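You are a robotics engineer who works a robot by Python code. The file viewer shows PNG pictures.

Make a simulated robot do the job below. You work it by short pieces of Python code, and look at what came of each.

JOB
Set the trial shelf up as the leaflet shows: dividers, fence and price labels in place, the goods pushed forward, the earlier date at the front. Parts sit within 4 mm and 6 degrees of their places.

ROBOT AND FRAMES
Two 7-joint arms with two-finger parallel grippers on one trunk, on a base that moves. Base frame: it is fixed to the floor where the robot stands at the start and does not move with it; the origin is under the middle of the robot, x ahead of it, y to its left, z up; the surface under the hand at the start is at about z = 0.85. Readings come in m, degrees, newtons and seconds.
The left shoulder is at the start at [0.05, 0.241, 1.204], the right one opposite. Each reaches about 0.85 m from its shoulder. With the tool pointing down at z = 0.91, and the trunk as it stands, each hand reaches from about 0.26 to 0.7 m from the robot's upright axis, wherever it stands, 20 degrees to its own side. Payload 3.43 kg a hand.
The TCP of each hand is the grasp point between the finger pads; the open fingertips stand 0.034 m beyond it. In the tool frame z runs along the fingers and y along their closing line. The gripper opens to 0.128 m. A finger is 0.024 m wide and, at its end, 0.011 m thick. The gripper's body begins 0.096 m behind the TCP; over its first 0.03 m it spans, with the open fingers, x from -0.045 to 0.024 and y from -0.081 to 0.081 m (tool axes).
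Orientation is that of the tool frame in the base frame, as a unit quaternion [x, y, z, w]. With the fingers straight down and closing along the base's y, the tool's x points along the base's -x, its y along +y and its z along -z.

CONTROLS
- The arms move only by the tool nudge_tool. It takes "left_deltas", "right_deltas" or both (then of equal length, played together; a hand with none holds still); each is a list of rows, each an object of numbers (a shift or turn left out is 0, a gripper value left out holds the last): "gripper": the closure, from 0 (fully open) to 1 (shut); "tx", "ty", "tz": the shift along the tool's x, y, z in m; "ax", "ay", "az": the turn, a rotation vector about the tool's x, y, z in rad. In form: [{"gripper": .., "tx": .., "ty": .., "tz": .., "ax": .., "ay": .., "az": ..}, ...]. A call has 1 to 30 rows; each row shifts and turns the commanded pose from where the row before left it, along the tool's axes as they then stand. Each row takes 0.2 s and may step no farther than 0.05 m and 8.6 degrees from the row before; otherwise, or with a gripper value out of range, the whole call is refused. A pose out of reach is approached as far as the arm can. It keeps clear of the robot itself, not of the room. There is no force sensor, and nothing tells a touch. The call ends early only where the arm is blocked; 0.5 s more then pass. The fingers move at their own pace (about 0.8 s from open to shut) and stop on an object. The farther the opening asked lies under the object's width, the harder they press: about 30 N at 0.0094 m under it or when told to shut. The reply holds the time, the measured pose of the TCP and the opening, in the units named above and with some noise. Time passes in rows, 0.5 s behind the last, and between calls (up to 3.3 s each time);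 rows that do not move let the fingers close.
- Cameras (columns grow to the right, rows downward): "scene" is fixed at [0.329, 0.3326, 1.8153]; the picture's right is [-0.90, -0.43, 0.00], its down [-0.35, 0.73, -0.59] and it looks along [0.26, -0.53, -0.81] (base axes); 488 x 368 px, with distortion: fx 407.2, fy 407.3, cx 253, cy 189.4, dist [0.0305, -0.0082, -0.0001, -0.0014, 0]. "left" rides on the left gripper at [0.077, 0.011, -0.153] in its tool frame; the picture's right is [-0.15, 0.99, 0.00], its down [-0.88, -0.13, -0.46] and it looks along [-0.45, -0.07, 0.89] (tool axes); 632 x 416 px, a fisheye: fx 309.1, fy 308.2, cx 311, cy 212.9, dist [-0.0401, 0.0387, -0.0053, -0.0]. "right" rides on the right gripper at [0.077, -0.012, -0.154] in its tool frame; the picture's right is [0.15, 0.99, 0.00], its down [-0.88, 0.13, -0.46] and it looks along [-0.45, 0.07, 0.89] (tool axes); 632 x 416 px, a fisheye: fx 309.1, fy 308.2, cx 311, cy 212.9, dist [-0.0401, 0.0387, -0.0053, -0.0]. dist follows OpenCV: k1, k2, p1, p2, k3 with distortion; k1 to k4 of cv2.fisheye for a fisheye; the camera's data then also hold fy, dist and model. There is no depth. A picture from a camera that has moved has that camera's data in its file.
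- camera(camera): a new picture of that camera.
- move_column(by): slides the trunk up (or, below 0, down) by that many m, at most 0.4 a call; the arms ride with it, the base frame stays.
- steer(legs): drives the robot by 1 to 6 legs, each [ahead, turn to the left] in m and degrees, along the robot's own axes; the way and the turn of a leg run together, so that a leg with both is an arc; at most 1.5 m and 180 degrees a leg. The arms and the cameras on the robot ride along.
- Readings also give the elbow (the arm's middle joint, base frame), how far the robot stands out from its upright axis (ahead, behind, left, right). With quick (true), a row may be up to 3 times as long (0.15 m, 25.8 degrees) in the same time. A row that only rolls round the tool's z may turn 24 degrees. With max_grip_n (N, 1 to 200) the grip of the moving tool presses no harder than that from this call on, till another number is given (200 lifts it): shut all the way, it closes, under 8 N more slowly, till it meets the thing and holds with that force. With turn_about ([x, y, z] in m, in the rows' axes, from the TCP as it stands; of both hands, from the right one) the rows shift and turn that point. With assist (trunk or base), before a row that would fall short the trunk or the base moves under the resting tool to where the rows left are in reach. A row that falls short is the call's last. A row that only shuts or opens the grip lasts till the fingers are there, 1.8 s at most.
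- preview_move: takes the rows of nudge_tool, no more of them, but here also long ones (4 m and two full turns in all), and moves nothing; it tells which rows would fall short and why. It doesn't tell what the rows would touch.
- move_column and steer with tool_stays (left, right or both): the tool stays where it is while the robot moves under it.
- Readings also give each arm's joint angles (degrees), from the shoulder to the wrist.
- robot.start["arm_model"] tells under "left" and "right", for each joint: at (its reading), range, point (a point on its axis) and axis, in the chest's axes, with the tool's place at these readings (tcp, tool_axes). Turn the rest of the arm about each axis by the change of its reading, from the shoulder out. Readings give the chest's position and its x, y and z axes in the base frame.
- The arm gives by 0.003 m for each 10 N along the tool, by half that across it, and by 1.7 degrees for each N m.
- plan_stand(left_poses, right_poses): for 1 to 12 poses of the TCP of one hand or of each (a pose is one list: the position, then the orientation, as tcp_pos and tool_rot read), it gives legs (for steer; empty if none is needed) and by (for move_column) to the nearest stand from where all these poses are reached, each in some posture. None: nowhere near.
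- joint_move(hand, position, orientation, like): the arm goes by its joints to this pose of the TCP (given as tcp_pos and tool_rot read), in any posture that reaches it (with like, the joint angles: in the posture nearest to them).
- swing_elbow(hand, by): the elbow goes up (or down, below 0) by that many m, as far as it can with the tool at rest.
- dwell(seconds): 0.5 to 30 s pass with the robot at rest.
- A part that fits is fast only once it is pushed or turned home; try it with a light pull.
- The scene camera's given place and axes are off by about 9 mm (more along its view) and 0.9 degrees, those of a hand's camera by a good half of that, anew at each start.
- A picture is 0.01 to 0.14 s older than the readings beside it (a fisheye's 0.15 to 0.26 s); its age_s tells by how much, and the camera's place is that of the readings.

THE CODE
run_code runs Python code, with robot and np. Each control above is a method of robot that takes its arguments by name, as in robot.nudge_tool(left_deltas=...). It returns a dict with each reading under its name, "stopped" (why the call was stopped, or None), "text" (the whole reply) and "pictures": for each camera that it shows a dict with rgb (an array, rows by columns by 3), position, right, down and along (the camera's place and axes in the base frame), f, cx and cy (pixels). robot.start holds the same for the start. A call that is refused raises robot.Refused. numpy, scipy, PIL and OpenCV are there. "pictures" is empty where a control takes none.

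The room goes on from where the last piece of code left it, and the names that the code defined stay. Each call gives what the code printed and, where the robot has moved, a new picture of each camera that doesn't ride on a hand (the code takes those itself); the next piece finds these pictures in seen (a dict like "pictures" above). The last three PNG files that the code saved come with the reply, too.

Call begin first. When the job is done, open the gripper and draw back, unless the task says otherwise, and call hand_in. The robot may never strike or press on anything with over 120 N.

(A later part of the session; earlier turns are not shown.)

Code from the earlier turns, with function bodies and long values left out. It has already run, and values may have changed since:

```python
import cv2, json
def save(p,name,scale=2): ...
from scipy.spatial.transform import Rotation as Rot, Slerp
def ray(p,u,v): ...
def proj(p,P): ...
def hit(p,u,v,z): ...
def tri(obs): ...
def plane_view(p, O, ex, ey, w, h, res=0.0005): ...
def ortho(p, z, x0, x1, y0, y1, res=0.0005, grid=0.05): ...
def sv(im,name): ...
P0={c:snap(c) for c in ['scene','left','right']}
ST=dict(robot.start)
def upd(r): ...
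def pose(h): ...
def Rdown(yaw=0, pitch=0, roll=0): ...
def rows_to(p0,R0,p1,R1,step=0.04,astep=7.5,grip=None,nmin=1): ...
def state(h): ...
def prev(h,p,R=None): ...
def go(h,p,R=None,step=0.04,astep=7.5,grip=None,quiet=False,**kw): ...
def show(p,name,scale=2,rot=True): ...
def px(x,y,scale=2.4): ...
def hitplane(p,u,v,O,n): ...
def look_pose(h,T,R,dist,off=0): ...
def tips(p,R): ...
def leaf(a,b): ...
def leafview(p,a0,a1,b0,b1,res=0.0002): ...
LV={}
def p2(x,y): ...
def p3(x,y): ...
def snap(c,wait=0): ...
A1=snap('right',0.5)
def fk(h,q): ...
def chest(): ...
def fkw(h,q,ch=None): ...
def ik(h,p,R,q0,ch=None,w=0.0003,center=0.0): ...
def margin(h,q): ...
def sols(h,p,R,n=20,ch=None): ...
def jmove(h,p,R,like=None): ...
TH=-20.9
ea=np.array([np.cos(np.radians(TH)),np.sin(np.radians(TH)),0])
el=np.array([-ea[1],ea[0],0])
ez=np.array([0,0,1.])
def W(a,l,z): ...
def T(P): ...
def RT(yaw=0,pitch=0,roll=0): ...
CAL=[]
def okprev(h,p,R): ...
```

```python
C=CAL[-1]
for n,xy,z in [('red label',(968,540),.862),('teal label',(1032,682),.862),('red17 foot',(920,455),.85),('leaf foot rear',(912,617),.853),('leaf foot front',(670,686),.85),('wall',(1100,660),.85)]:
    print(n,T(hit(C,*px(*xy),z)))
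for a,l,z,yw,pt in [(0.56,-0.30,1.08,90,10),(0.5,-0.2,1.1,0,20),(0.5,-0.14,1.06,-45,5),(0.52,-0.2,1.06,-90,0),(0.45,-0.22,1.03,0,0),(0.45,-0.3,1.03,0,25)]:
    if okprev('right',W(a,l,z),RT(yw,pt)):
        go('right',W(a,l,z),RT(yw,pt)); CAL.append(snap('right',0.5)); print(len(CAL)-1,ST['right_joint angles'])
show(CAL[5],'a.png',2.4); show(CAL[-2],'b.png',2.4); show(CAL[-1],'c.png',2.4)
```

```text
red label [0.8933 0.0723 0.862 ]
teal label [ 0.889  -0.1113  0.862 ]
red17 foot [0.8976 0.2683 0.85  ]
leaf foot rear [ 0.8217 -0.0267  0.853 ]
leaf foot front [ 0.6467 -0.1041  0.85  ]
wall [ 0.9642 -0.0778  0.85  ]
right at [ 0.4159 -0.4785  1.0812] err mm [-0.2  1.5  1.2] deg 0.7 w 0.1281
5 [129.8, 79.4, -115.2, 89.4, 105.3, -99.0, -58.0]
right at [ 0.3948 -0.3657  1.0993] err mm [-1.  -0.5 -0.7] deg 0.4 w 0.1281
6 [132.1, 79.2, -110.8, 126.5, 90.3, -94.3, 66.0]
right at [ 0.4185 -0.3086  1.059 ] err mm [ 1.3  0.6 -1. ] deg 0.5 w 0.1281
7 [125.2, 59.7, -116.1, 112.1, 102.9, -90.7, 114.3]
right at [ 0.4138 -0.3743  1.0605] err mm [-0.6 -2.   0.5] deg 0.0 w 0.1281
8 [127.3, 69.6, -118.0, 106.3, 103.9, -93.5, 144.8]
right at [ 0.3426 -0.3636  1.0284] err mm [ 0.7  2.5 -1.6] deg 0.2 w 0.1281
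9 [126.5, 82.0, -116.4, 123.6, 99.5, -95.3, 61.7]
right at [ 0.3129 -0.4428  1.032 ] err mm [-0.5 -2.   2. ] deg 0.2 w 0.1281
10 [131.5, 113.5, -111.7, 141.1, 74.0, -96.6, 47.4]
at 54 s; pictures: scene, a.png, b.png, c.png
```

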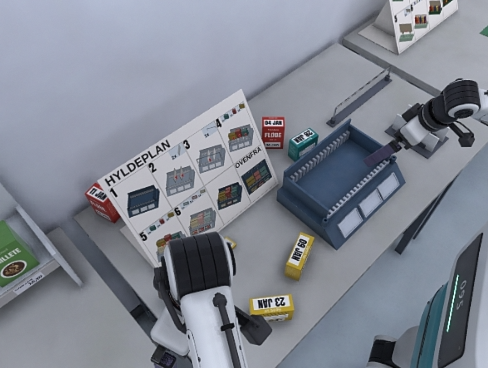

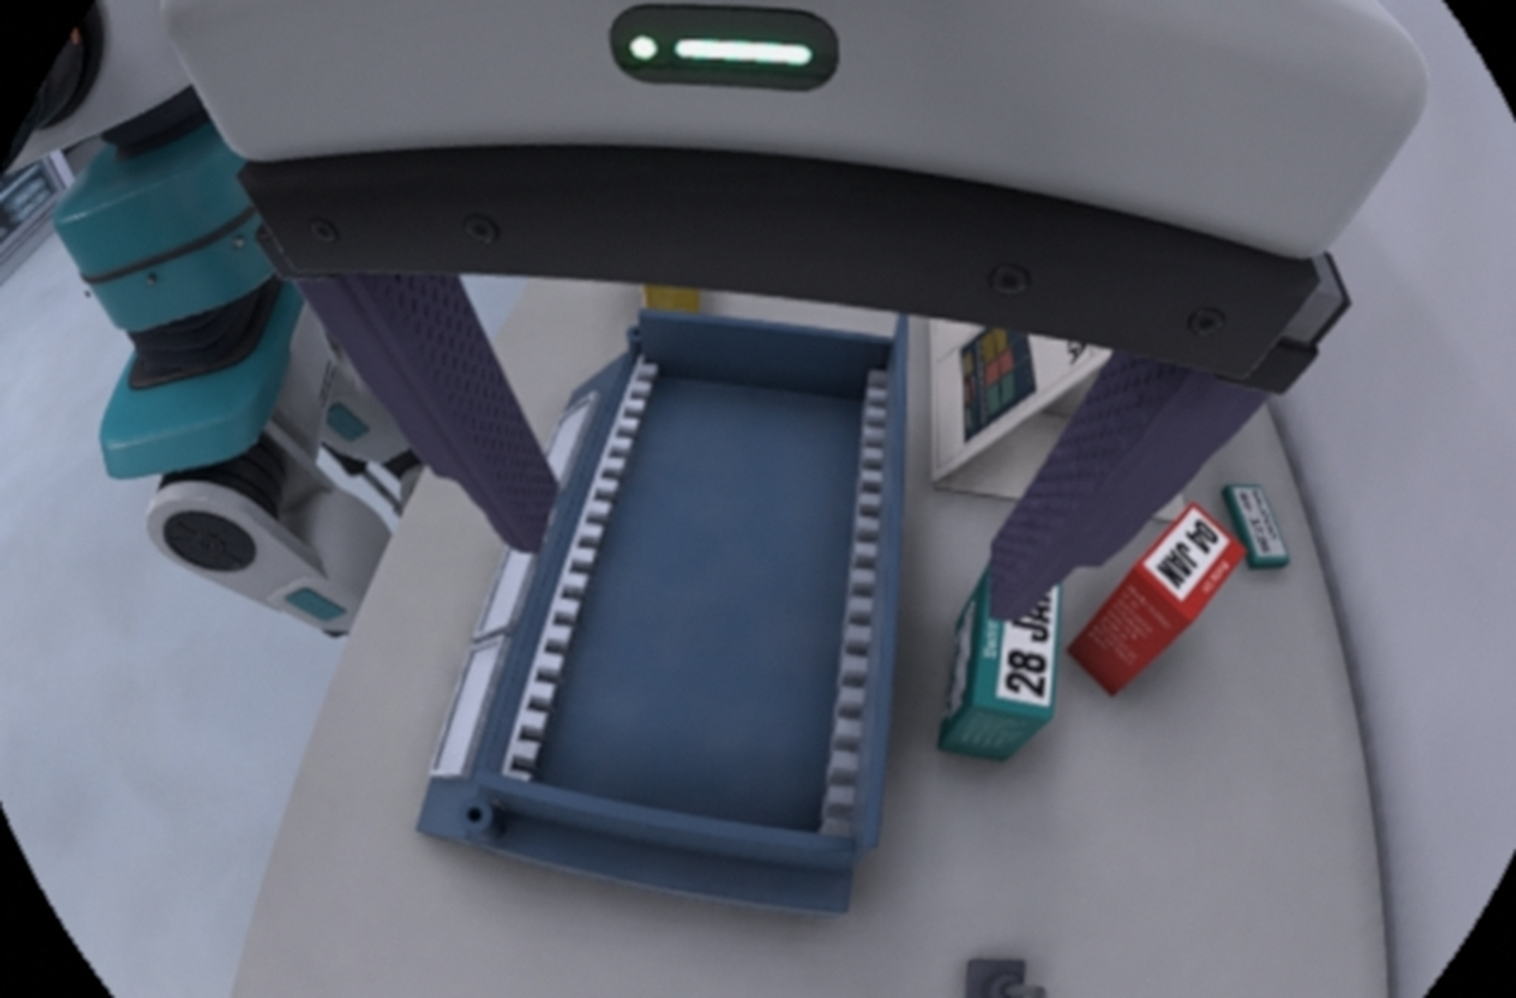

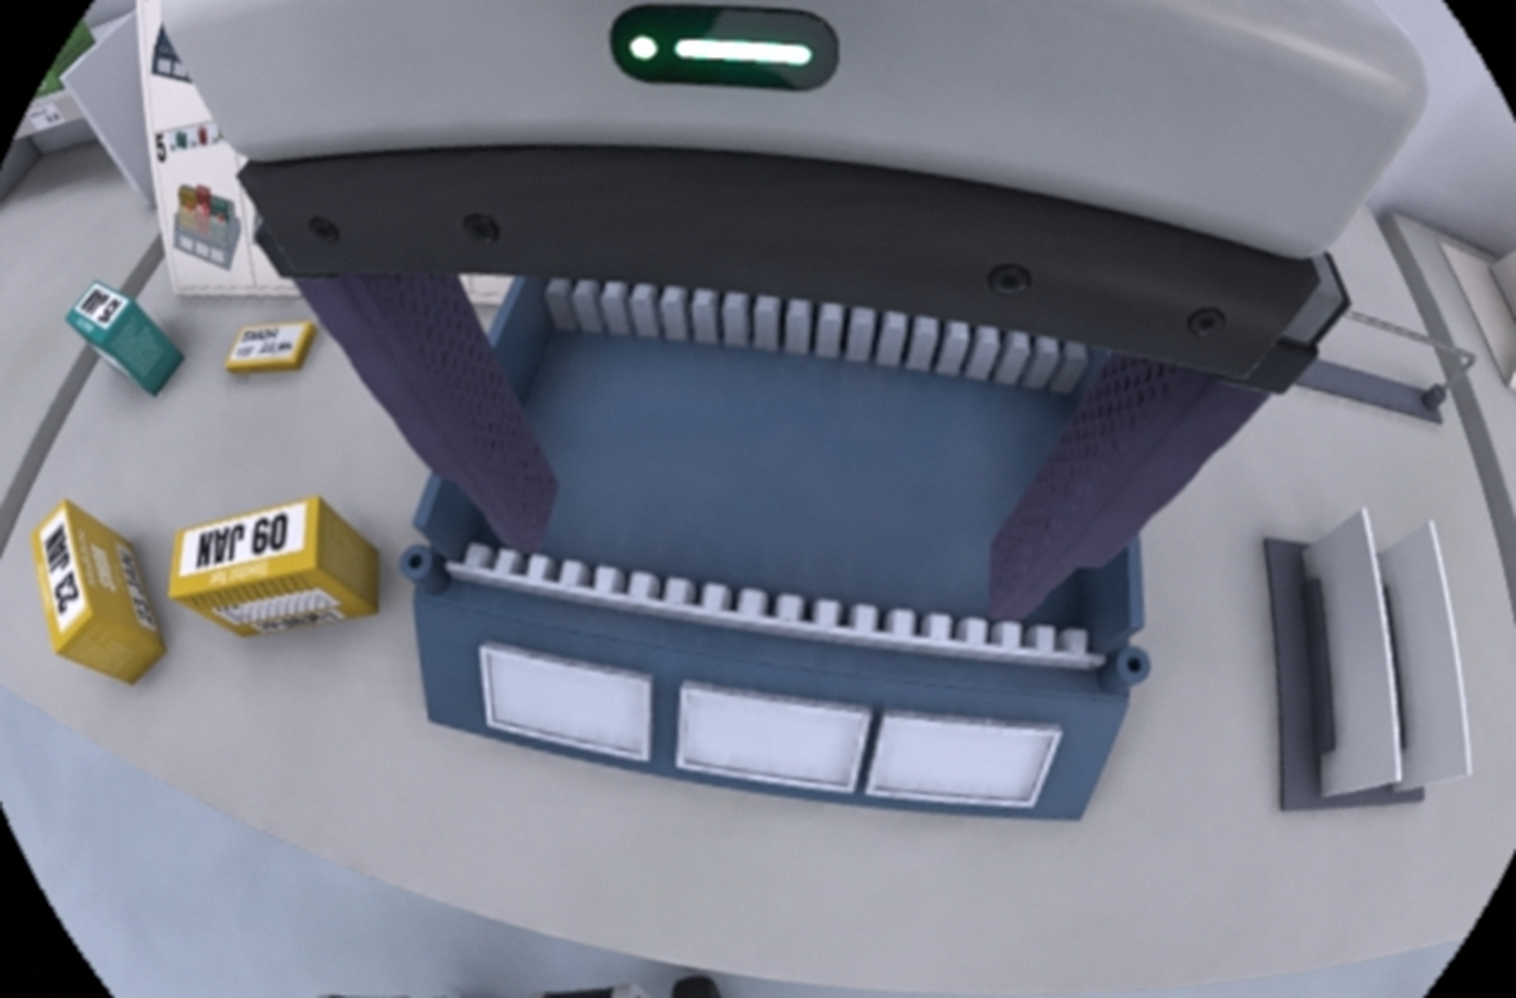

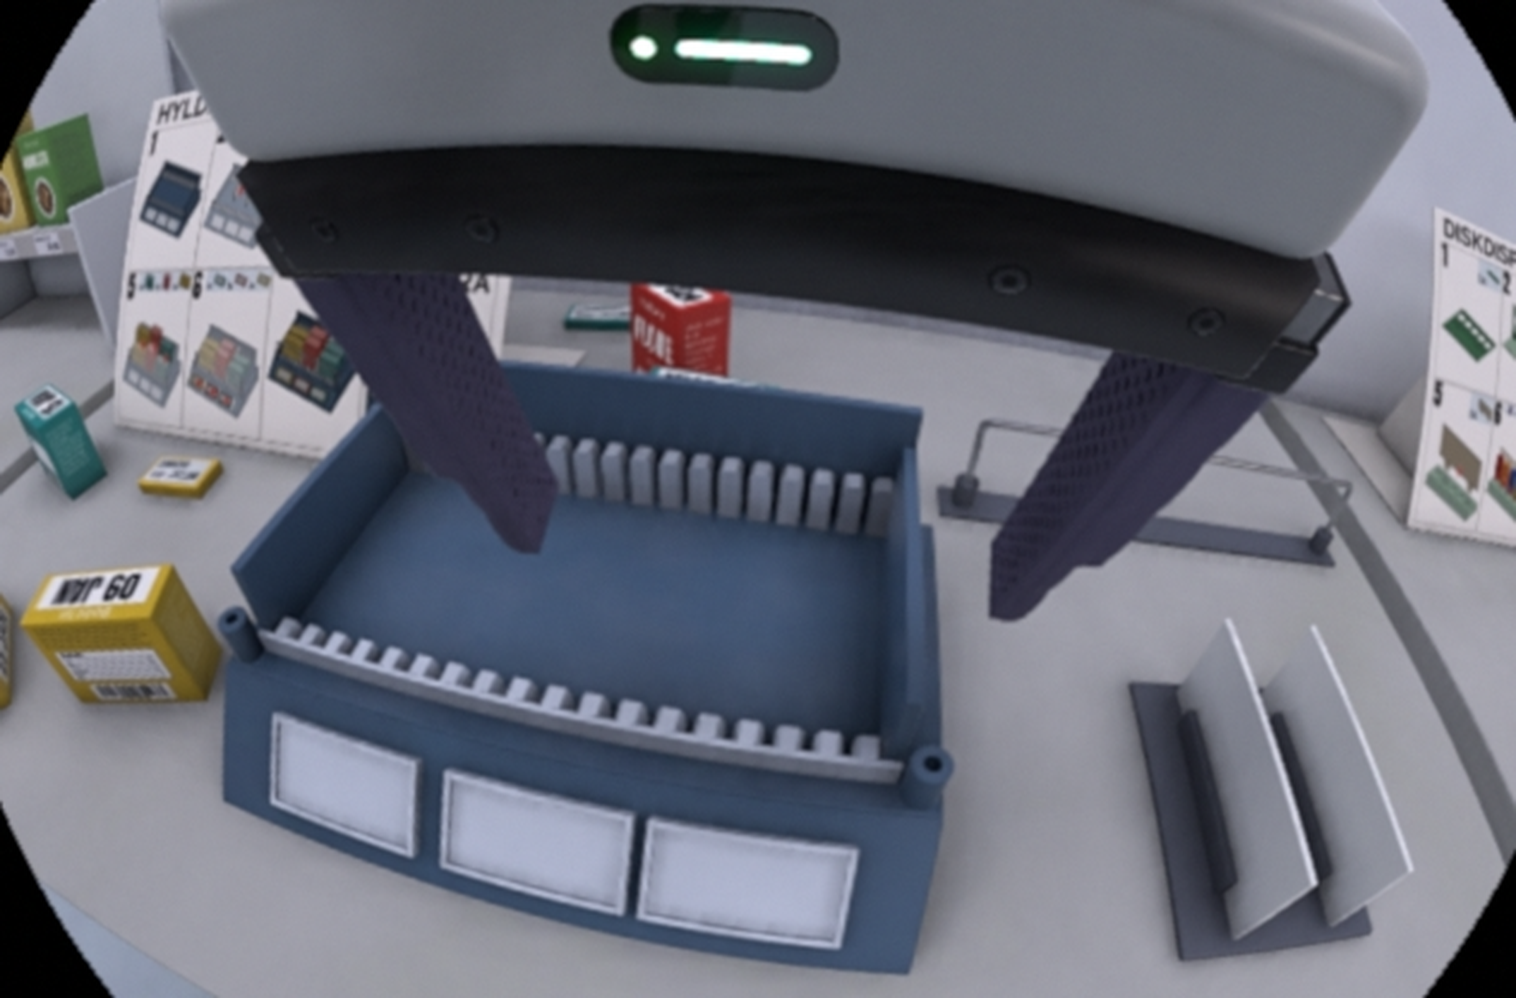

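```python
def campose(p): return p['position'],np.array([p['right'],p['down'],p['along']]).T
# tool->camera nominal from pictures
for p in CAL[:4]:
    c,Rc=campose(p); t,R=p['tcp']; print(R.inv().apply(c-t),Rot.from_matrix(R.as_matrix().T@Rc).as_rotvec(degrees=True))
def gripmask(imgs):
    st=np.stack([np.asarray(p['rgb']).astype(np.float32) for p in imgs]); return st
MASK={}
m=np.zeros((416,632),np.uint8)
def poly(pts): return np.array([px(*q) for q in pts],np.int32)
m[:]=255
cv2.fillPoly(m,[poly([(140,0),(150,60),(225,180),(250,260),(420,480),(510,565),(555,565),(572,485),(475,290),(800,305),(1095,362),(975,545),(980,632),(1030,630),(1115,578),(1280,410),(1330,370),(1365,300),(1345,245),(1440,100),(1420,0)])],0)
yy,xx=np.mgrid[:416,:632]; m[np.hypot(xx-311,yy-213)>322]=0
MASK['right']=m
sift=cv2.SIFT_create(contrastThreshold=0.02)
def feats(p):
    g=cv2.cvtColor(np.asarray(p['rgb']).astype(np.uint8),cv2.COLOR_RGB2GRAY)
    g=cv2.resize(g,None,fx=2,fy=2,interpolation=cv2.INTER_CUBIC)
    k,d=sift.detectAndCompute(g,cv2.resize(MASK[p['cam']],None,fx=2,fy=2,interpolation=cv2.INTER_NEAREST))
    uv=(np.array([q.pt for q in k])-0.25+0.5)/2-0.5
    return uv,d,np.array([q.size for q in k])/2
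def rays_cam(p,uv):
    xd=(uv[:,0]-p['cx'])/p['f']; yd=(uv[:,1]-p['cy'])/p['fy']; rd=np.hypot(xd,yd); k=p['dist']; th=rd.copy()
    for _ in range(15):
        th-=(th*(1+k[0]*th**2+k[1]*th**4+k[2]*th**6)-rd)/(1+3*k[0]*th**2+5*k[1]*th**4+7*k[2]*th**6)
    s=np.sin(th)/np.maximum(rd,1e-9); return np.stack([xd*s,yd*s,np.cos(th)],1)
def tracks(V,tol=0.03):
    F=[feats(p) for p in V]; D=[rays_cam(p,f[0])@campose(p)[1].T for p,f in zip(V,F)]
    par={}
    def find(x):
        while par.setdefault(x,x)!=x: x=par[x]
        return x
    bf=cv2.BFMatcher()
    for i in range(len(V)):
        for j in range(i+1,len(V)):
            b=V[j]['position']-V[i]['position']
            for m1,m2 in bf.knnMatch(F[i][1],F[j][1],k=2):
                if m1.distance>0.7*m2.distance or F[i][2][m1.queryIdx]>12: continue
                d1=D[i][m1.queryIdx]; d2=D[j][m1.trainIdx]
                t,*_=np.linalg.lstsq(np.stack([d1,-d2],1),b,rcond=None)
                if min(t)<0.12 or max(t)>1.0: continue
                gap=np.linalg.norm(d1*t[0]-d2*t[1]-b)
                if gap/min(t)>tol: continue
                par[find((i,m1.queryIdx))]=find((j,m1.trainIdx))
    G={}
    for x in list(par): G.setdefault(find(x),[]).append(x)
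    out=[]
    for g in G.values():
        if len(set(i for i,_ in g))==len(g) and len(g)>=2: out.append([(i,F[i][0][k]) for i,k in g])
    return out
P0['right']['cam']='right'; P0['left']['cam']='left'
VR=CAL+[LV['up2'],LV['lo2'],A1,P0['right']]
TR=tracks(VR); print(len(TR),np.bincount([len(t) for t in TR]),np.bincount([i for t in TR for i,_ in t]))
```

```text
[ 0.0766 -0.0125 -0.1547] [-22.4429 -19.237   80.0287]
[ 0.0772 -0.0125 -0.1537] [-22.3855 -19.3103  79.866 ]
[ 0.0775 -0.0127 -0.1535] [-22.5125 -19.3117  79.9179]
[ 0.0782 -0.0123 -0.1543] [-22.4538 -19.4561  79.8436]
1332 [  0   0 855 277 113  46  23  11   5   1   0   1] [380 154 140 187 126 137 433 309 264 287 216 208 380 160 117]
at 54 s; pictures: none, as the robot has not moved
```

```python
from scipy.sparse import lil_matrix
for i in range(3):
    p=snap('right'); print(p['position'],p['along'])
def projc(p,Xc):
    r=np.hypot(Xc[:,0],Xc[:,1]); th=np.arctan2(r,Xc[:,2]); k=p['dist']
    s=th*(1+k[0]*th**2+k[1]*th**4+k[2]*th**6)/np.maximum(r,1e-9)
    return np.stack([p['f']*Xc[:,0]*s+p['cx'],p['fy']*Xc[:,1]*s+p['cy']],1)
def BA(V,TR,sp=0.0004,sr=0.001,x0=None,verbose=True):
    nv=len(V); Cs=np.array([campose(p)[0] for p in V]); Rs=np.array([campose(p)[1] for p in V])
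    Rs=Rot.from_matrix(Rs).as_matrix()
    X0=np.array([tri([(V[i],*uv) for i,uv in t])[0] for t in TR])
    vi=np.array([i for t in TR for i,_ in t]); ti=np.array([k for k,t in enumerate(TR) for _ in t]); uv=np.array([u for t in TR for _,u in t])
    g=np.zeros(6) if x0 is None else np.array(x0); d=np.zeros((nv,6)); X=X0.copy(); wgt=np.ones(len(vi))
    def res(g,d,X):
        R=Rs@Rot.from_rotvec(g[3:]).as_matrix()@Rot.from_rotvec(d[:,3:]).as_matrix()
        C=Cs+Rs@g[:3]+d[:,:3]
        return projc(V[0],np.einsum('nij,ni->nj',R[vi],X[ti]-C[vi]))-uv
    n=6+6*nv
    for it in range(25):
        r=res(g,d,X); e=np.linalg.norm(r,axis=1); c=max(0.5,4*0.7**it); w=1/(1+(e/c)**2)**2/0.35**2
        eps=1e-6; Jc=np.zeros((len(vi),2,n)); Jx=np.zeros((len(vi),2,3))
        for k in range(6):
            gg=g.copy(); gg[k]+=eps; Jc[:,:,k]=(res(gg,d,X)-r)/eps
            dd=d.copy(); dd[:,k]+=eps; Jc[np.arange(len(vi)),:,6+6*vi+k]=(res(g,dd,X)-r)/eps
        for k in range(3):
            XX=X.copy(); XX[:,k]+=eps; Jx[:,:,k]=(res(g,d,XX)-r)/eps
        U=np.einsum('n,nai,naj->ij',w,Jc,Jc,optimize=True); bu=np.einsum('n,nai,na->i',w,Jc,r)
        pr=np.r_[[1/0.005**2]*3,[1/0.01**2]*3,np.tile([1/sp**2]*3+[1/sr**2]*3,nv)]
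        U+=np.diag(pr); bu+=pr*np.r_[g,d.ravel()]
        Vv=np.zeros((len(TR),3,3)); np.add.at(Vv,ti,np.einsum('n,nai,naj->nij',w,Jx,Jx)); Vv+=np.eye(3)*100
        bv=np.zeros((len(TR),3)); np.add.at(bv,ti,np.einsum('n,nai,na->ni',w,Jx,r))
        Ww=np.zeros((len(TR),n,3)); np.add.at(Ww,ti,np.einsum('n,nai,naj->nij',w,Jc,Jx))
        Vi=np.linalg.inv(Vv); WV=Ww@Vi
        Sc=U-np.einsum('tik,tjk->ij',WV,Ww,optimize=True); bs=bu-np.einsum('tik,tk->i',WV,bv)
        dx=-np.linalg.solve(Sc,bs); dX=-np.einsum('tij,tj->ti',Vi,bv+np.einsum('tik,i->tk',Ww,dx))
        g=g+dx[:6]; d=d+dx[6:].reshape(nv,6); X=X+np.clip(dX,-.02,.02)
    e=np.linalg.norm(res(g,d,X),axis=1); sd=np.sqrt(np.diag(np.linalg.inv(Sc)))[:6]
    if verbose:
        print('med err',np.median(e),'inl',(e<1).mean()); print('g mm',g[:3]*1000,'deg',np.degrees(g[3:]),'sd',sd[:3]*1000,np.degrees(sd[3:]))
        print(np.round(np.c_[d[:,:3]*1000,np.degrees(d[:,3:])],2))
    return g,d,X
gR,dR,XR=BA(VR,TR)
```

```text
[ 0.1843 -0.4045  1.1393] [ 0.7551 -0.2184 -0.618 ]
[ 0.1843 -0.4045  1.1393] [ 0.7551 -0.2184 -0.618 ]
[ 0.1843 -0.4045  1.1393] [ 0.7551 -0.2184 -0.618 ]
med err 0.1143323354350263 inl 0.9373927958833619
g mm [ 0.6233  2.5115 -6.3721] deg [-0.3084 -0.233  -0.2872] sd [0.2596 0.3646 0.3564] [0.0335 0.0345 0.039 ]
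[[-0.17 -0.07 -1.13  0.08 -0.09 -0.03]
 [-0.14  0.32 -0.05  0.04 -0.01 -0.02]
 [-0.01 -0.1   0.03  0.01 -0.   -0.04]
 [-0.66  0.87 -0.26  0.04  0.06  0.05]
 [ 0.54 -0.56 -0.29  0.04 -0.04 -0.03]
 [ 0.04 -0.46  0.33  0.01 -0.   -0.06]
 [-0.06 -0.19 -0.03  0.    0.12  0.02]
 [ 0.06 -0.41  0.12 -0.05 -0.03  0.01]
 [-0.49  0.24  0.24 -0.02 -0.01  0.02]
 [ 0.85  1.03  0.63 -0.05  0.06 -0.07]
 [-0.2  -0.29 -0.16 -0.03 -0.04 -0.  ]
 [ 0.88 -0.13  0.43 -0.05 -0.01  0.06]
 [-0.94 -0.43 -0.2  -0.01 -0.05  0.03]
 [ 0.39  0.02  0.03 -0.01  0.02  0.01]
 [-0.08  0.17  0.31 -0.01  0.03  0.05]]
at 54 s; pictures: none, as the robot has not moved
```

```python
G={'right':gR,'left':np.zeros(6)}
def fix(p,d=None):
    p=dict(p); raw=p.get('raw') or campose(p); p['raw']=raw; c,R=raw; g=G[p['cam']]
    d=np.zeros(6) if d is None else d
    c=c+R@g[:3]+d[:3]; R=R@Rot.from_rotvec(g[3:]).as_matrix()@Rot.from_rotvec(d[3:]).as_matrix()
    p['position']=c;p['right'],p['down'],p['along']=R.T; return p
VC=[fix(p,d) for p,d in zip(VR,dR)]
def tt(name,*obs):
    X,r=tri([(VC[i] if isinstance(i,int) else i,*px(x,y)) for i,x,y in obs]); print(name,T(X),'res',np.round([np.linalg.norm(q) for q in r],1)); return X
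sL=tt('sockL',(0,408,801),(9,416,562),(10,232,620),(1,78,662))
sR=tt('sockR',(0,1068,904),(1,517,833),(9,1134,664),(10,933,764),(5,475,814),(4,160,940))
tt('FL foot',(0,432,905),(9,429,720),(10,223,799),(1,123,771))
tt('FR foot',(9,1081,820),(10,909,974),(1,562,950),(5,417,828))
tt('back top R',(10,921,408),(1,555,430),(12+1,909,891))
tt('back top L',(1,139,382),(4,607,508),(13,361,777))
tt('side L front top',(10,233,568),(9,414,520),(1,57,640),(4,381,520))
tt('div1 front top',(0,1326,974),(9,1399,779),(10,1314,884))
tt('div1 rear top',(0,1328,712),(9,1365,509),(10,1228,620),(1,942,675))
tt('div2 front top',(0,1400,959),(9,1470,771),(10,1411,868))
tt('div2 rear top',(0,1397,712),(9,1432,520),(10,1314,626),(1,1073,686))
tt('div1 front bot',(0,1259,968),(9,1322,796),(10,1236,938))
tt('fence L top',(1,727,357),(10,984,423),(13,985,754))
tt('fence R top',(0,1464,508),(10,1350,486),(9,1474,359),(13,1366,762))
tt('pocket1 TL',(0,475,864),(9,481,644),(10,273,712))
tt('pocket1 BL',(0,486,920),(9,488,726),(10,271,806))
tt('pocket3 TR',(0,999,942),(9,1061,727),(10,857,847))
tt('pocket3 BR',(9,1034,806),(10,840,948),(1,497,930))
```

```text
sockL [ 0.4515 -0.0687  0.9215] res [0.1 0.1 0.7 0.4]
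sockR [ 0.4518 -0.3672  0.9241] res [0.5 0.8 0.1 0.4 0.4 1.2]
FL foot [ 0.3931 -0.0601  0.8513] res [0.3 0.4 0.8 0.4]
FR foot [ 0.3933 -0.3765  0.8527] res [0.6 0.4 0.8 0.7]
back top R [ 0.611  -0.3582  0.9715] res [1.7 1.5 2.9]
back top L [ 0.6092 -0.0806  0.9711] res [0.6 0.7 0.6]
side L front top [ 0.4587 -0.0803  0.9507] res [0.3 1.2 0.9 0.4]
div1 front top [ 0.4044 -0.5299  0.9149] res [0.3 0.2 0.4]
div1 rear top [ 0.5481 -0.5278  0.9168] res [0.1 0.1 0.3 0.2]
div2 front top [ 0.4051 -0.5875  0.917 ] res [0.3 0.3 0.2]
div2 rear top [ 0.5487 -0.588   0.917 ] res [0.4 0.3 0.1 0.2]
div1 front bot [ 0.4035 -0.5271  0.8577] res [0.2 0.5 0.7]
fence L top [ 0.6948 -0.4086  0.9176] res [1.5 0.2 1.6]
fence R top [ 0.6953 -0.7028  0.9184] res [0.6 0.2 0.4 0.1]
pocket1 TL [ 0.4286 -0.0975  0.8956] res [0.6 0.2 0.8]
pocket1 BL [ 0.3967 -0.0972  0.8639] res [0.3 0.1 0.4]
pocket3 TR [ 0.4306 -0.3467  0.8933] res [0.3 0.7 0.7]
pocket3 BR [ 0.3979 -0.3469  0.8663] res [0.3 0.4 0.1]
at 54 s; pictures: none, as the robot has not moved
```

```python
def orthoT(p,z,a0,a1,l0,l1,res=0.00025,grid=0.01,lab=2):
    im=plane_view(p,W(a1,l1,z),-el,-ea,l1-l0,a1-a0,res).copy()
    if grid:
        for i in range(int(np.ceil(a0/grid)),int(a1/grid)+1):
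            r=int(round((a1-i*grid)/res)); cv2.line(im,(0,r),(8,r),(255,0,0),1)
            if i%lab==0: cv2.putText(im,'%d'%round(i*grid*1000),(10,r+4),0,0.4,(255,0,0),1)
            for j in range(int(np.ceil(l0/grid)),int(l1/grid)+1):
                c=int(round((l1-j*grid)/res))
                if 0<=r<im.shape[0] and 0<=c<im.shape[1]: cv2.circle(im,(c,r),1,(255,0,0),-1)
        for j in range(int(np.ceil(l0/grid)),int(l1/grid)+1):
            c=int(round((l1-j*grid)/res))
            if j%lab==0: cv2.putText(im,'%d'%round(j*grid*1000),(c-16,12),0,0.4,(255,0,0),1)
    return im
tt('ftooth1 top',(0,466,789),(9,479,551),(10,290,623))
tt('ftooth18 top',(0,1017,876),(9,1075,636),(10,866,741),(1,455,785))
tt('rtooth18 top',(9,1077,347),(10,884,484),(13,856,905))
tt('rtooth1 top',(9,557,285),(1,180,432),(13,411,808))
tt('floor RL',(5,668,378),(4,402,590),(0,512,547),(1,197,460))
tt('floor RR/LL',(5,866,402),(4,572,600),(0,512,547),(1,197,460))
sv(np.vstack([orthoT(VC[i],0.913,0.44,0.49,-0.385,-0.055) for i in (0,9,10,5,8)]),'a.png')
sv(np.vstack([orthoT(VC[i],0.932,0.57,0.62,-0.385,-0.055) for i in (0,9,10,5,13)]),'b.png')
```

```text
ftooth1 top [ 0.4646 -0.093   0.9142] res [0.4 0.3 0.3]
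ftooth18 top [ 0.4629 -0.3402  0.9238] res [1.9 1.3 4.8 4.8]
rtooth18 top [ 0.6009 -0.3441  0.932 ] res [0.6 0.8 1.2]
rtooth1 top [ 0.6005 -0.0922  0.9312] res [0.9 0.7 0.9]
floor RL [ 0.5342 -0.177   1.0018] res [31.  22.8 62.  28.3]
floor RR/LL [ 0.5918 -0.0865  0.906 ] res [3.1 4.3 4.1 3. ]
at 54 s; pictures: a.png, b.png
```

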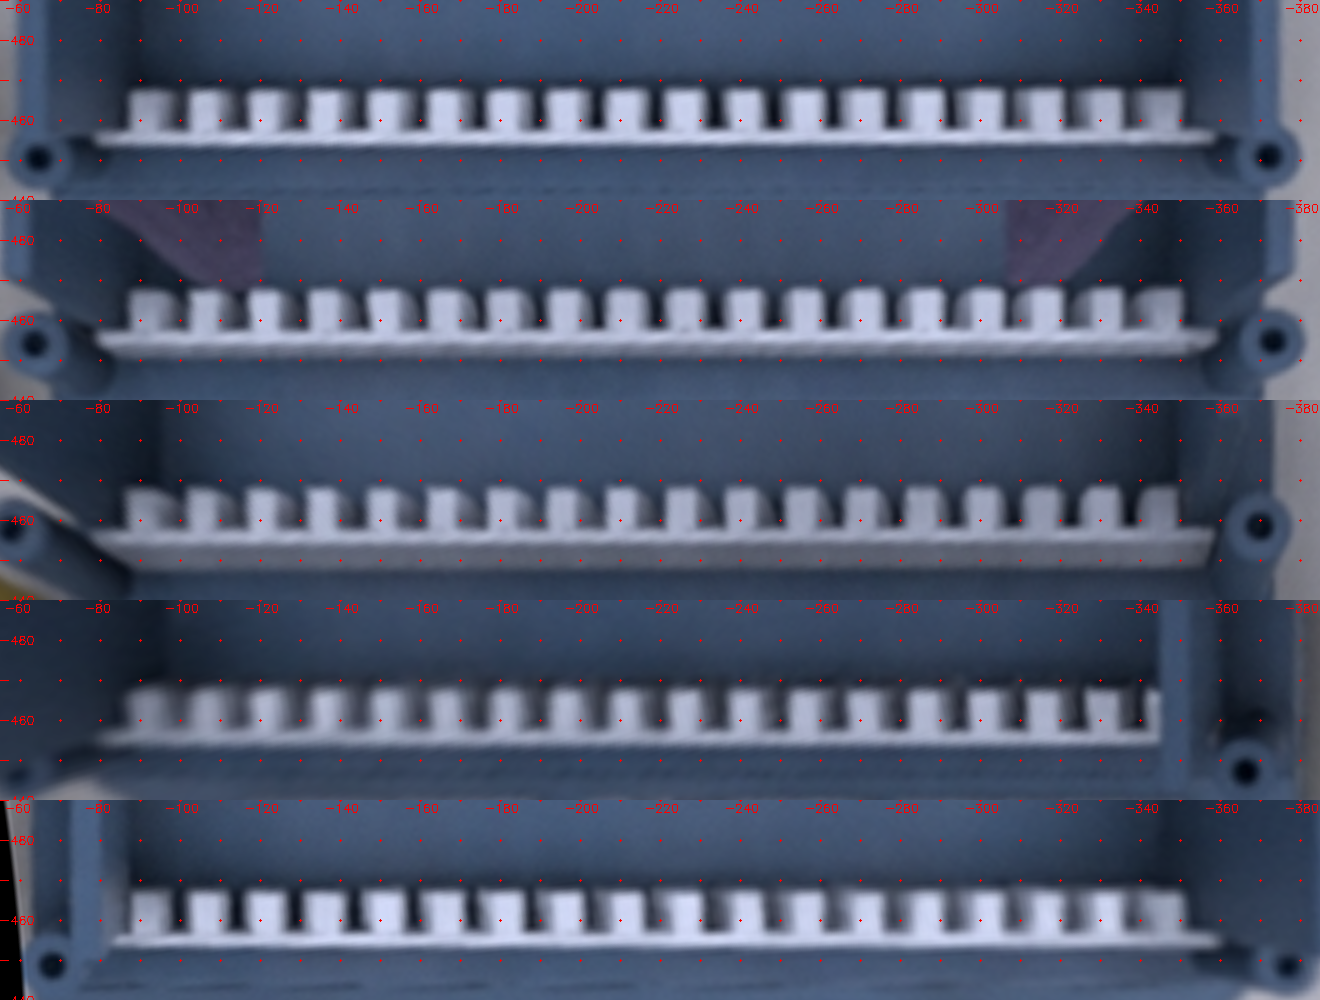

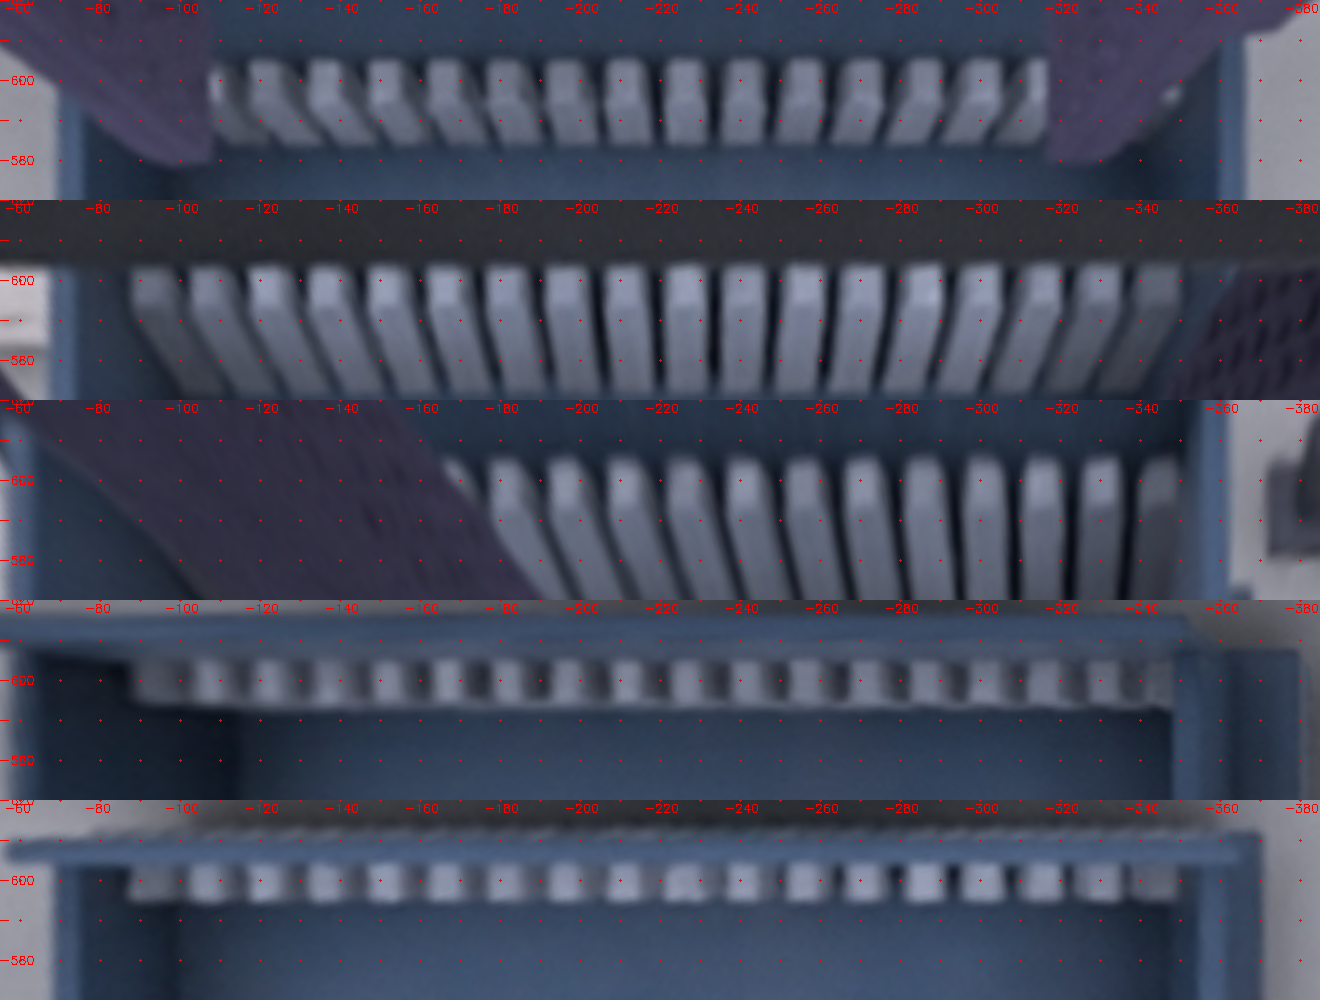

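```python
def sideview(p,O,ex,u0,u1,z0,z1,res=0.0015):
    im=plane_view(p,np.asarray(O)+u0*ex+ez*z1,ex,-ez,u1-u0,z1-z0,res).copy()
    for u in np.arange(np.ceil(u0/.1)*.1,u1,.1):
        c=int((u-u0)/res); cv2.putText(im,'%.1f'%u,(c-10,12),0,0.4,(255,0,0),1)
        for z in np.arange(np.ceil(z0/.1)*.1,z1,.1):
            r=int((z1-z)/res); cv2.drawMarker(im,(c,r),(255,0,0),cv2.MARKER_CROSS,5,1); cv2.putText(im,'%.1f'%z,(0,r+4),0,0.4,(255,0,0),1)
    return im
go('right',W(0.45,-0.4,1.1),RT(0,10))
for p,R in [(np.array([0.2,-0.42,1.0]),Rdown(90,20))]:
    prev('right',p,R)
s=snap('scene')
for xy in [(1200,757),(1186,748),(1245,715)]: print(T(hit(s,*p3(*xy),0.0)),T(hit(s,*p3(*xy),0.3)))
for xy in [(265,133),(712,195),(765,208)]: print(T(hit(P0['left'],*p2(*xy),0.0)))
```

```text
right at [ 0.2802 -0.5313  1.0995] err mm [ 2.5  2.9 -0.5] deg 0.3 w 0.1281
every row is in reach
[ 0.3729 -0.7443  0.    ] [ 0.3424 -0.5505  0.3   ]
[ 0.3983 -0.7414  0.    ] [ 0.3637 -0.5481  0.3   ]
[ 0.3669 -0.8655  0.    ] [ 0.3374 -0.6517  0.3   ]
[ 0.3624 -0.7091  0.    ]
[0.3522 0.3191 0.    ]
[0.3496 0.4369 0.    ]
at 55 s; pictures: scene
```

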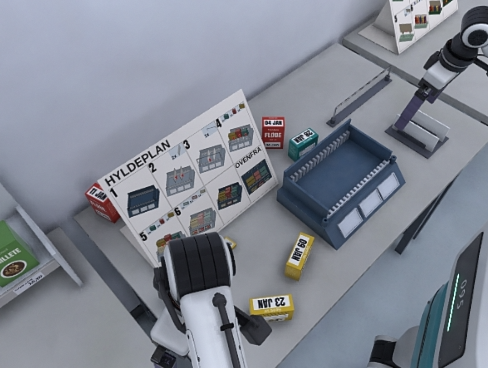

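```python
p=np.array([0.17,-0.45,1.0]); R=Rdown(90,25)
if okprev('right',p+[0,0,0.05],R):
    go('right',p+[0,0,0.05],R); B1=fix(snap('right',0.5)); state('right')
    show(B1,'a.png',2.4); sv(sideview(B1,[0,0,0],np.array([1.,0,0]),-0.4,0.6,0.0,1.3,0.0013),'b.png')
```

```text
right at [ 0.1678 -0.4533  1.0496] err mm [-2.2 -3.3 -0.4] deg 0.1 w 0.1281
right pos [ 0.1682 -0.4534  1.0497] z [-0.0019  0.4199 -0.9076] y [-1.      0.0035  0.0037] w 0.1281 j [89.4, 127.3, -78.4, 120.5, 121.3, -101.3, -91.5] elb [-0.1251, -0.4993, 1.2138]
at 59 s; pictures: scene, a.png, b.png
```

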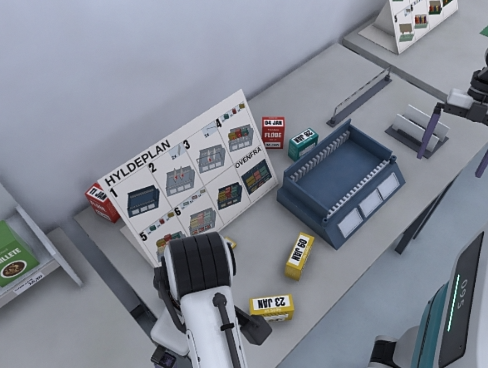

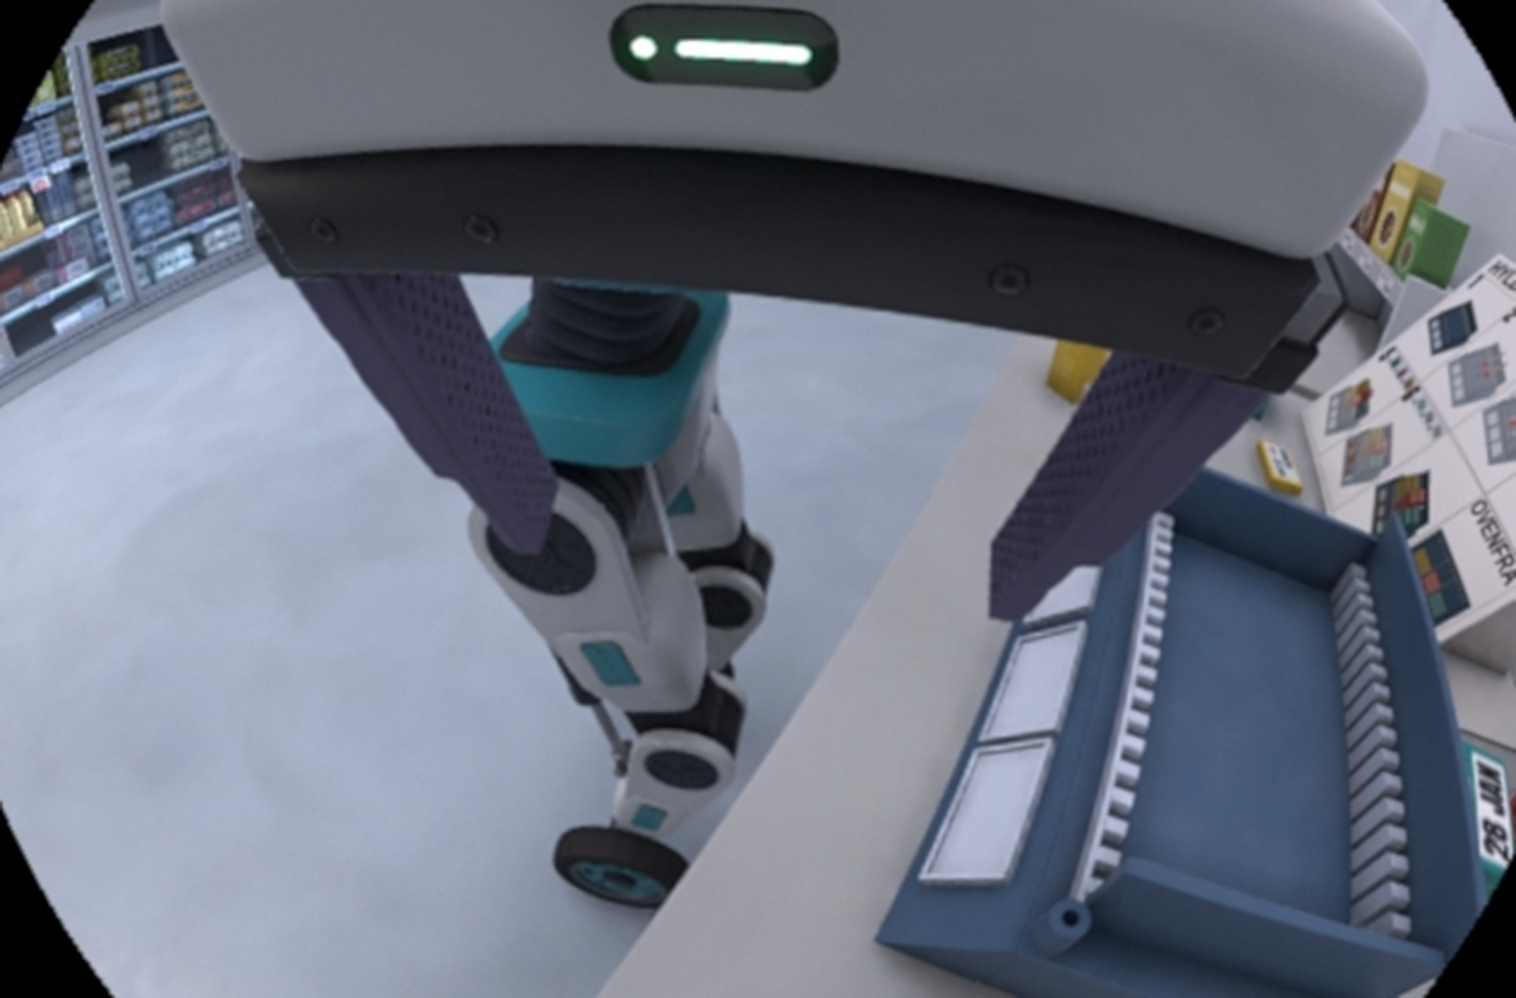

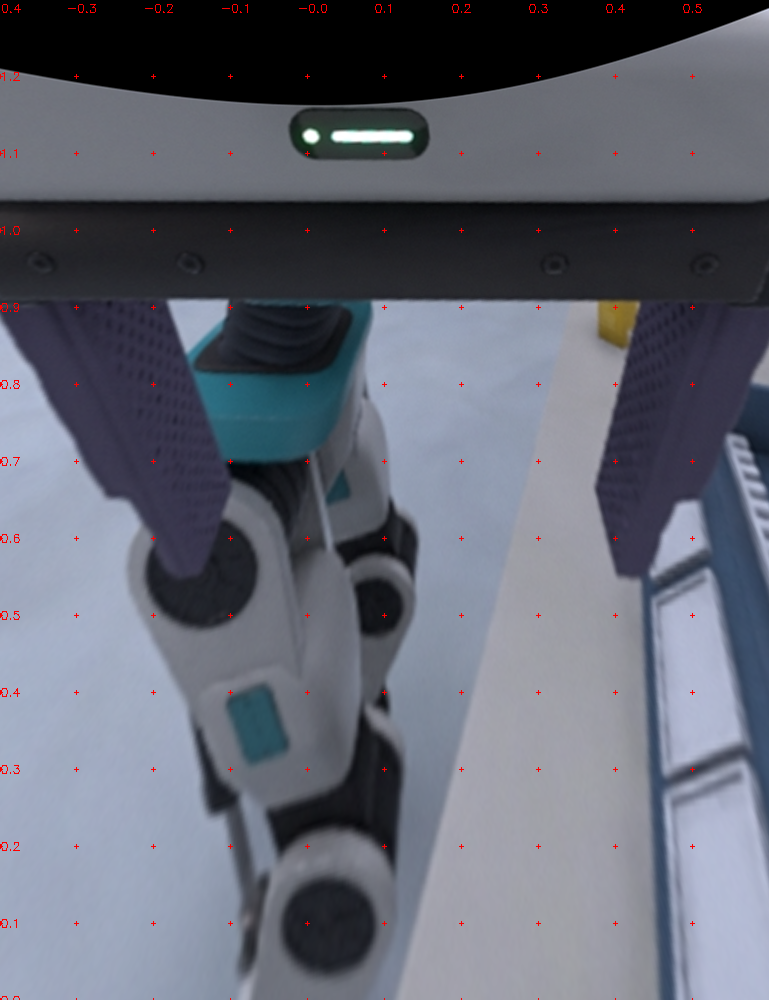

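```python
def settle(h,n=2):
    ps=[];qs=[]
    for i in range(n):
        upd(robot.dwell(seconds=0.5)); p,R=pose(h); ps.append(p); qs.append(R.as_quat())
    p=np.mean(ps,0); R=Rot.from_quat(qs).mean(); ST[h+'_tcp_pos']=p; ST[h+'_tool_rot']=R.as_quat(); return p,R
def fine(h,p,R=None,tol=0.0007,atol=0.25,n=4,**kw):
    R=pose(h)[1] if R is None else R
    for i in range(n):
        p0,R0=settle(h)
        if np.linalg.norm(p0-p)<tol and np.degrees((R0.inv()*R).magnitude())<atol: break
        r=upd(robot.nudge_tool(**{h+'_deltas':rows_to(p0,R0,p,R,0.02,4)},**kw))
        if r['stopped']: print(r['text'])
    else: p0,R0=settle(h)
    print('fine',i,T(p0),'err',np.round(T(p0-p)*1000,1),np.round((R0*R.inv()).as_rotvec(degrees=True),2),'w',ST[h+'_grip_width'])
def grip(h,w=None,g=None,**kw):
    g=1-w/0.128 if g is None else g
    r=upd(robot.nudge_tool(**{h+'_deltas':[{'gripper':float(g)}]},**kw)); print('grip',ST[h+'_grip_width'],r['stopped'] or ''); return r
def shot(h,n=1):
    settle(h,n); return fix(snap(h))
def toolcam(p):
    # camera expressed in tool frame using nominal mount (pose noise cancels)
    c,R=p['raw']; g=G[p['cam']]; q=dict(p); Rn=NOM[p['cam']][1]; cn=NOM[p['cam']][0]
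    q['position']=cn+Rn@g[:3]; q['right'],q['down'],q['along']=(Rn@Rot.from_rotvec(g[3:]).as_matrix()).T; return q
def nominal(V):
    cs=[p['tcp'][1].inv().apply((p.get('raw') or campose(p))[0]-p['tcp'][0]) for p in V]
    Rs=Rot.from_matrix([p['tcp'][1].as_matrix().T@(p.get('raw') or campose(p))[1] for p in V])
    print(np.mean(cs,0),np.std(cs,0)); return np.mean(cs,0),Rs.mean().as_matrix()
NOM={'right':nominal(CAL+[A1,LV['up2'],LV['lo2'],B1])}
def crop(p,name,x0,y0,x1,y1,sc=6,marks=(),lines=()):
    # window in 2.4x rotated coordinates
    im=np.asarray(p['rgb']).astype(np.uint8)[::-1,::-1]
    im=cv2.resize(im,None,fx=sc,fy=sc,interpolation=cv2.INTER_CUBIC)
    def q(P):
        uv=proj(p,P); return np.stack([(632-uv[...,0]-0.5)*sc-.5,(416-uv[...,1]-0.5)*sc-.5],-1)
    for P in marks: cv2.drawMarker(im,tuple(np.round(q(np.array(P))).astype(int).tolist()),(255,0,0),cv2.MARKER_CROSS,9,1)
    for L in lines:
        L=np.array(L); pts=np.concatenate([np.linspace(L[i],L[i+1],12) for i in range(len(L)-1)])
        cv2.polylines(im,[np.round(q(pts)*8).astype(np.int32)],False,(255,60,0),1,cv2.LINE_AA,3)
    k=sc/2.4; im=im[int(y0*k):int(y1*k),int(x0*k):int(x1*k)]
    if name: sv(im,name)
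    return im
go('right',W(0.40,-0.5,1.08),RT(0,5))
go('right',W(0.50,-0.529,0.99),RT(0,0)); fine('right',W(0.50,-0.529,0.99),RT(0,0))
grip('right',g=1); D0=shot('right')
crop(toolcam(D0),'a.png',560,350,1000,750,7,marks=[[0.012,0,0.034],[-0.012,0,0.034],[0.012,0,0],[0.012,0,-0.03],[0.012,0.011,0.034],[0.012,-0.011,0.034]])
show(D0,'b.png',2.4)
```

```text
[ 0.0771 -0.0118 -0.154 ] [0.0007 0.0012 0.0009]
right at [ 0.1966 -0.6092  1.0811] err mm [1.3 0.6 1.1] deg 0.3 w 0.1281
right at [ 0.278  -0.6717  0.9871] err mm [-0.4  0.9 -2.9] deg 0.3 w 0.1281
fine 3 [ 0.5011 -0.5287  0.9914] err [1.1 0.3 1.4] [0.13 0.09 0.39] w 0.1281
grip 0.0
at 72 s; pictures: scene, a.png, b.png
```

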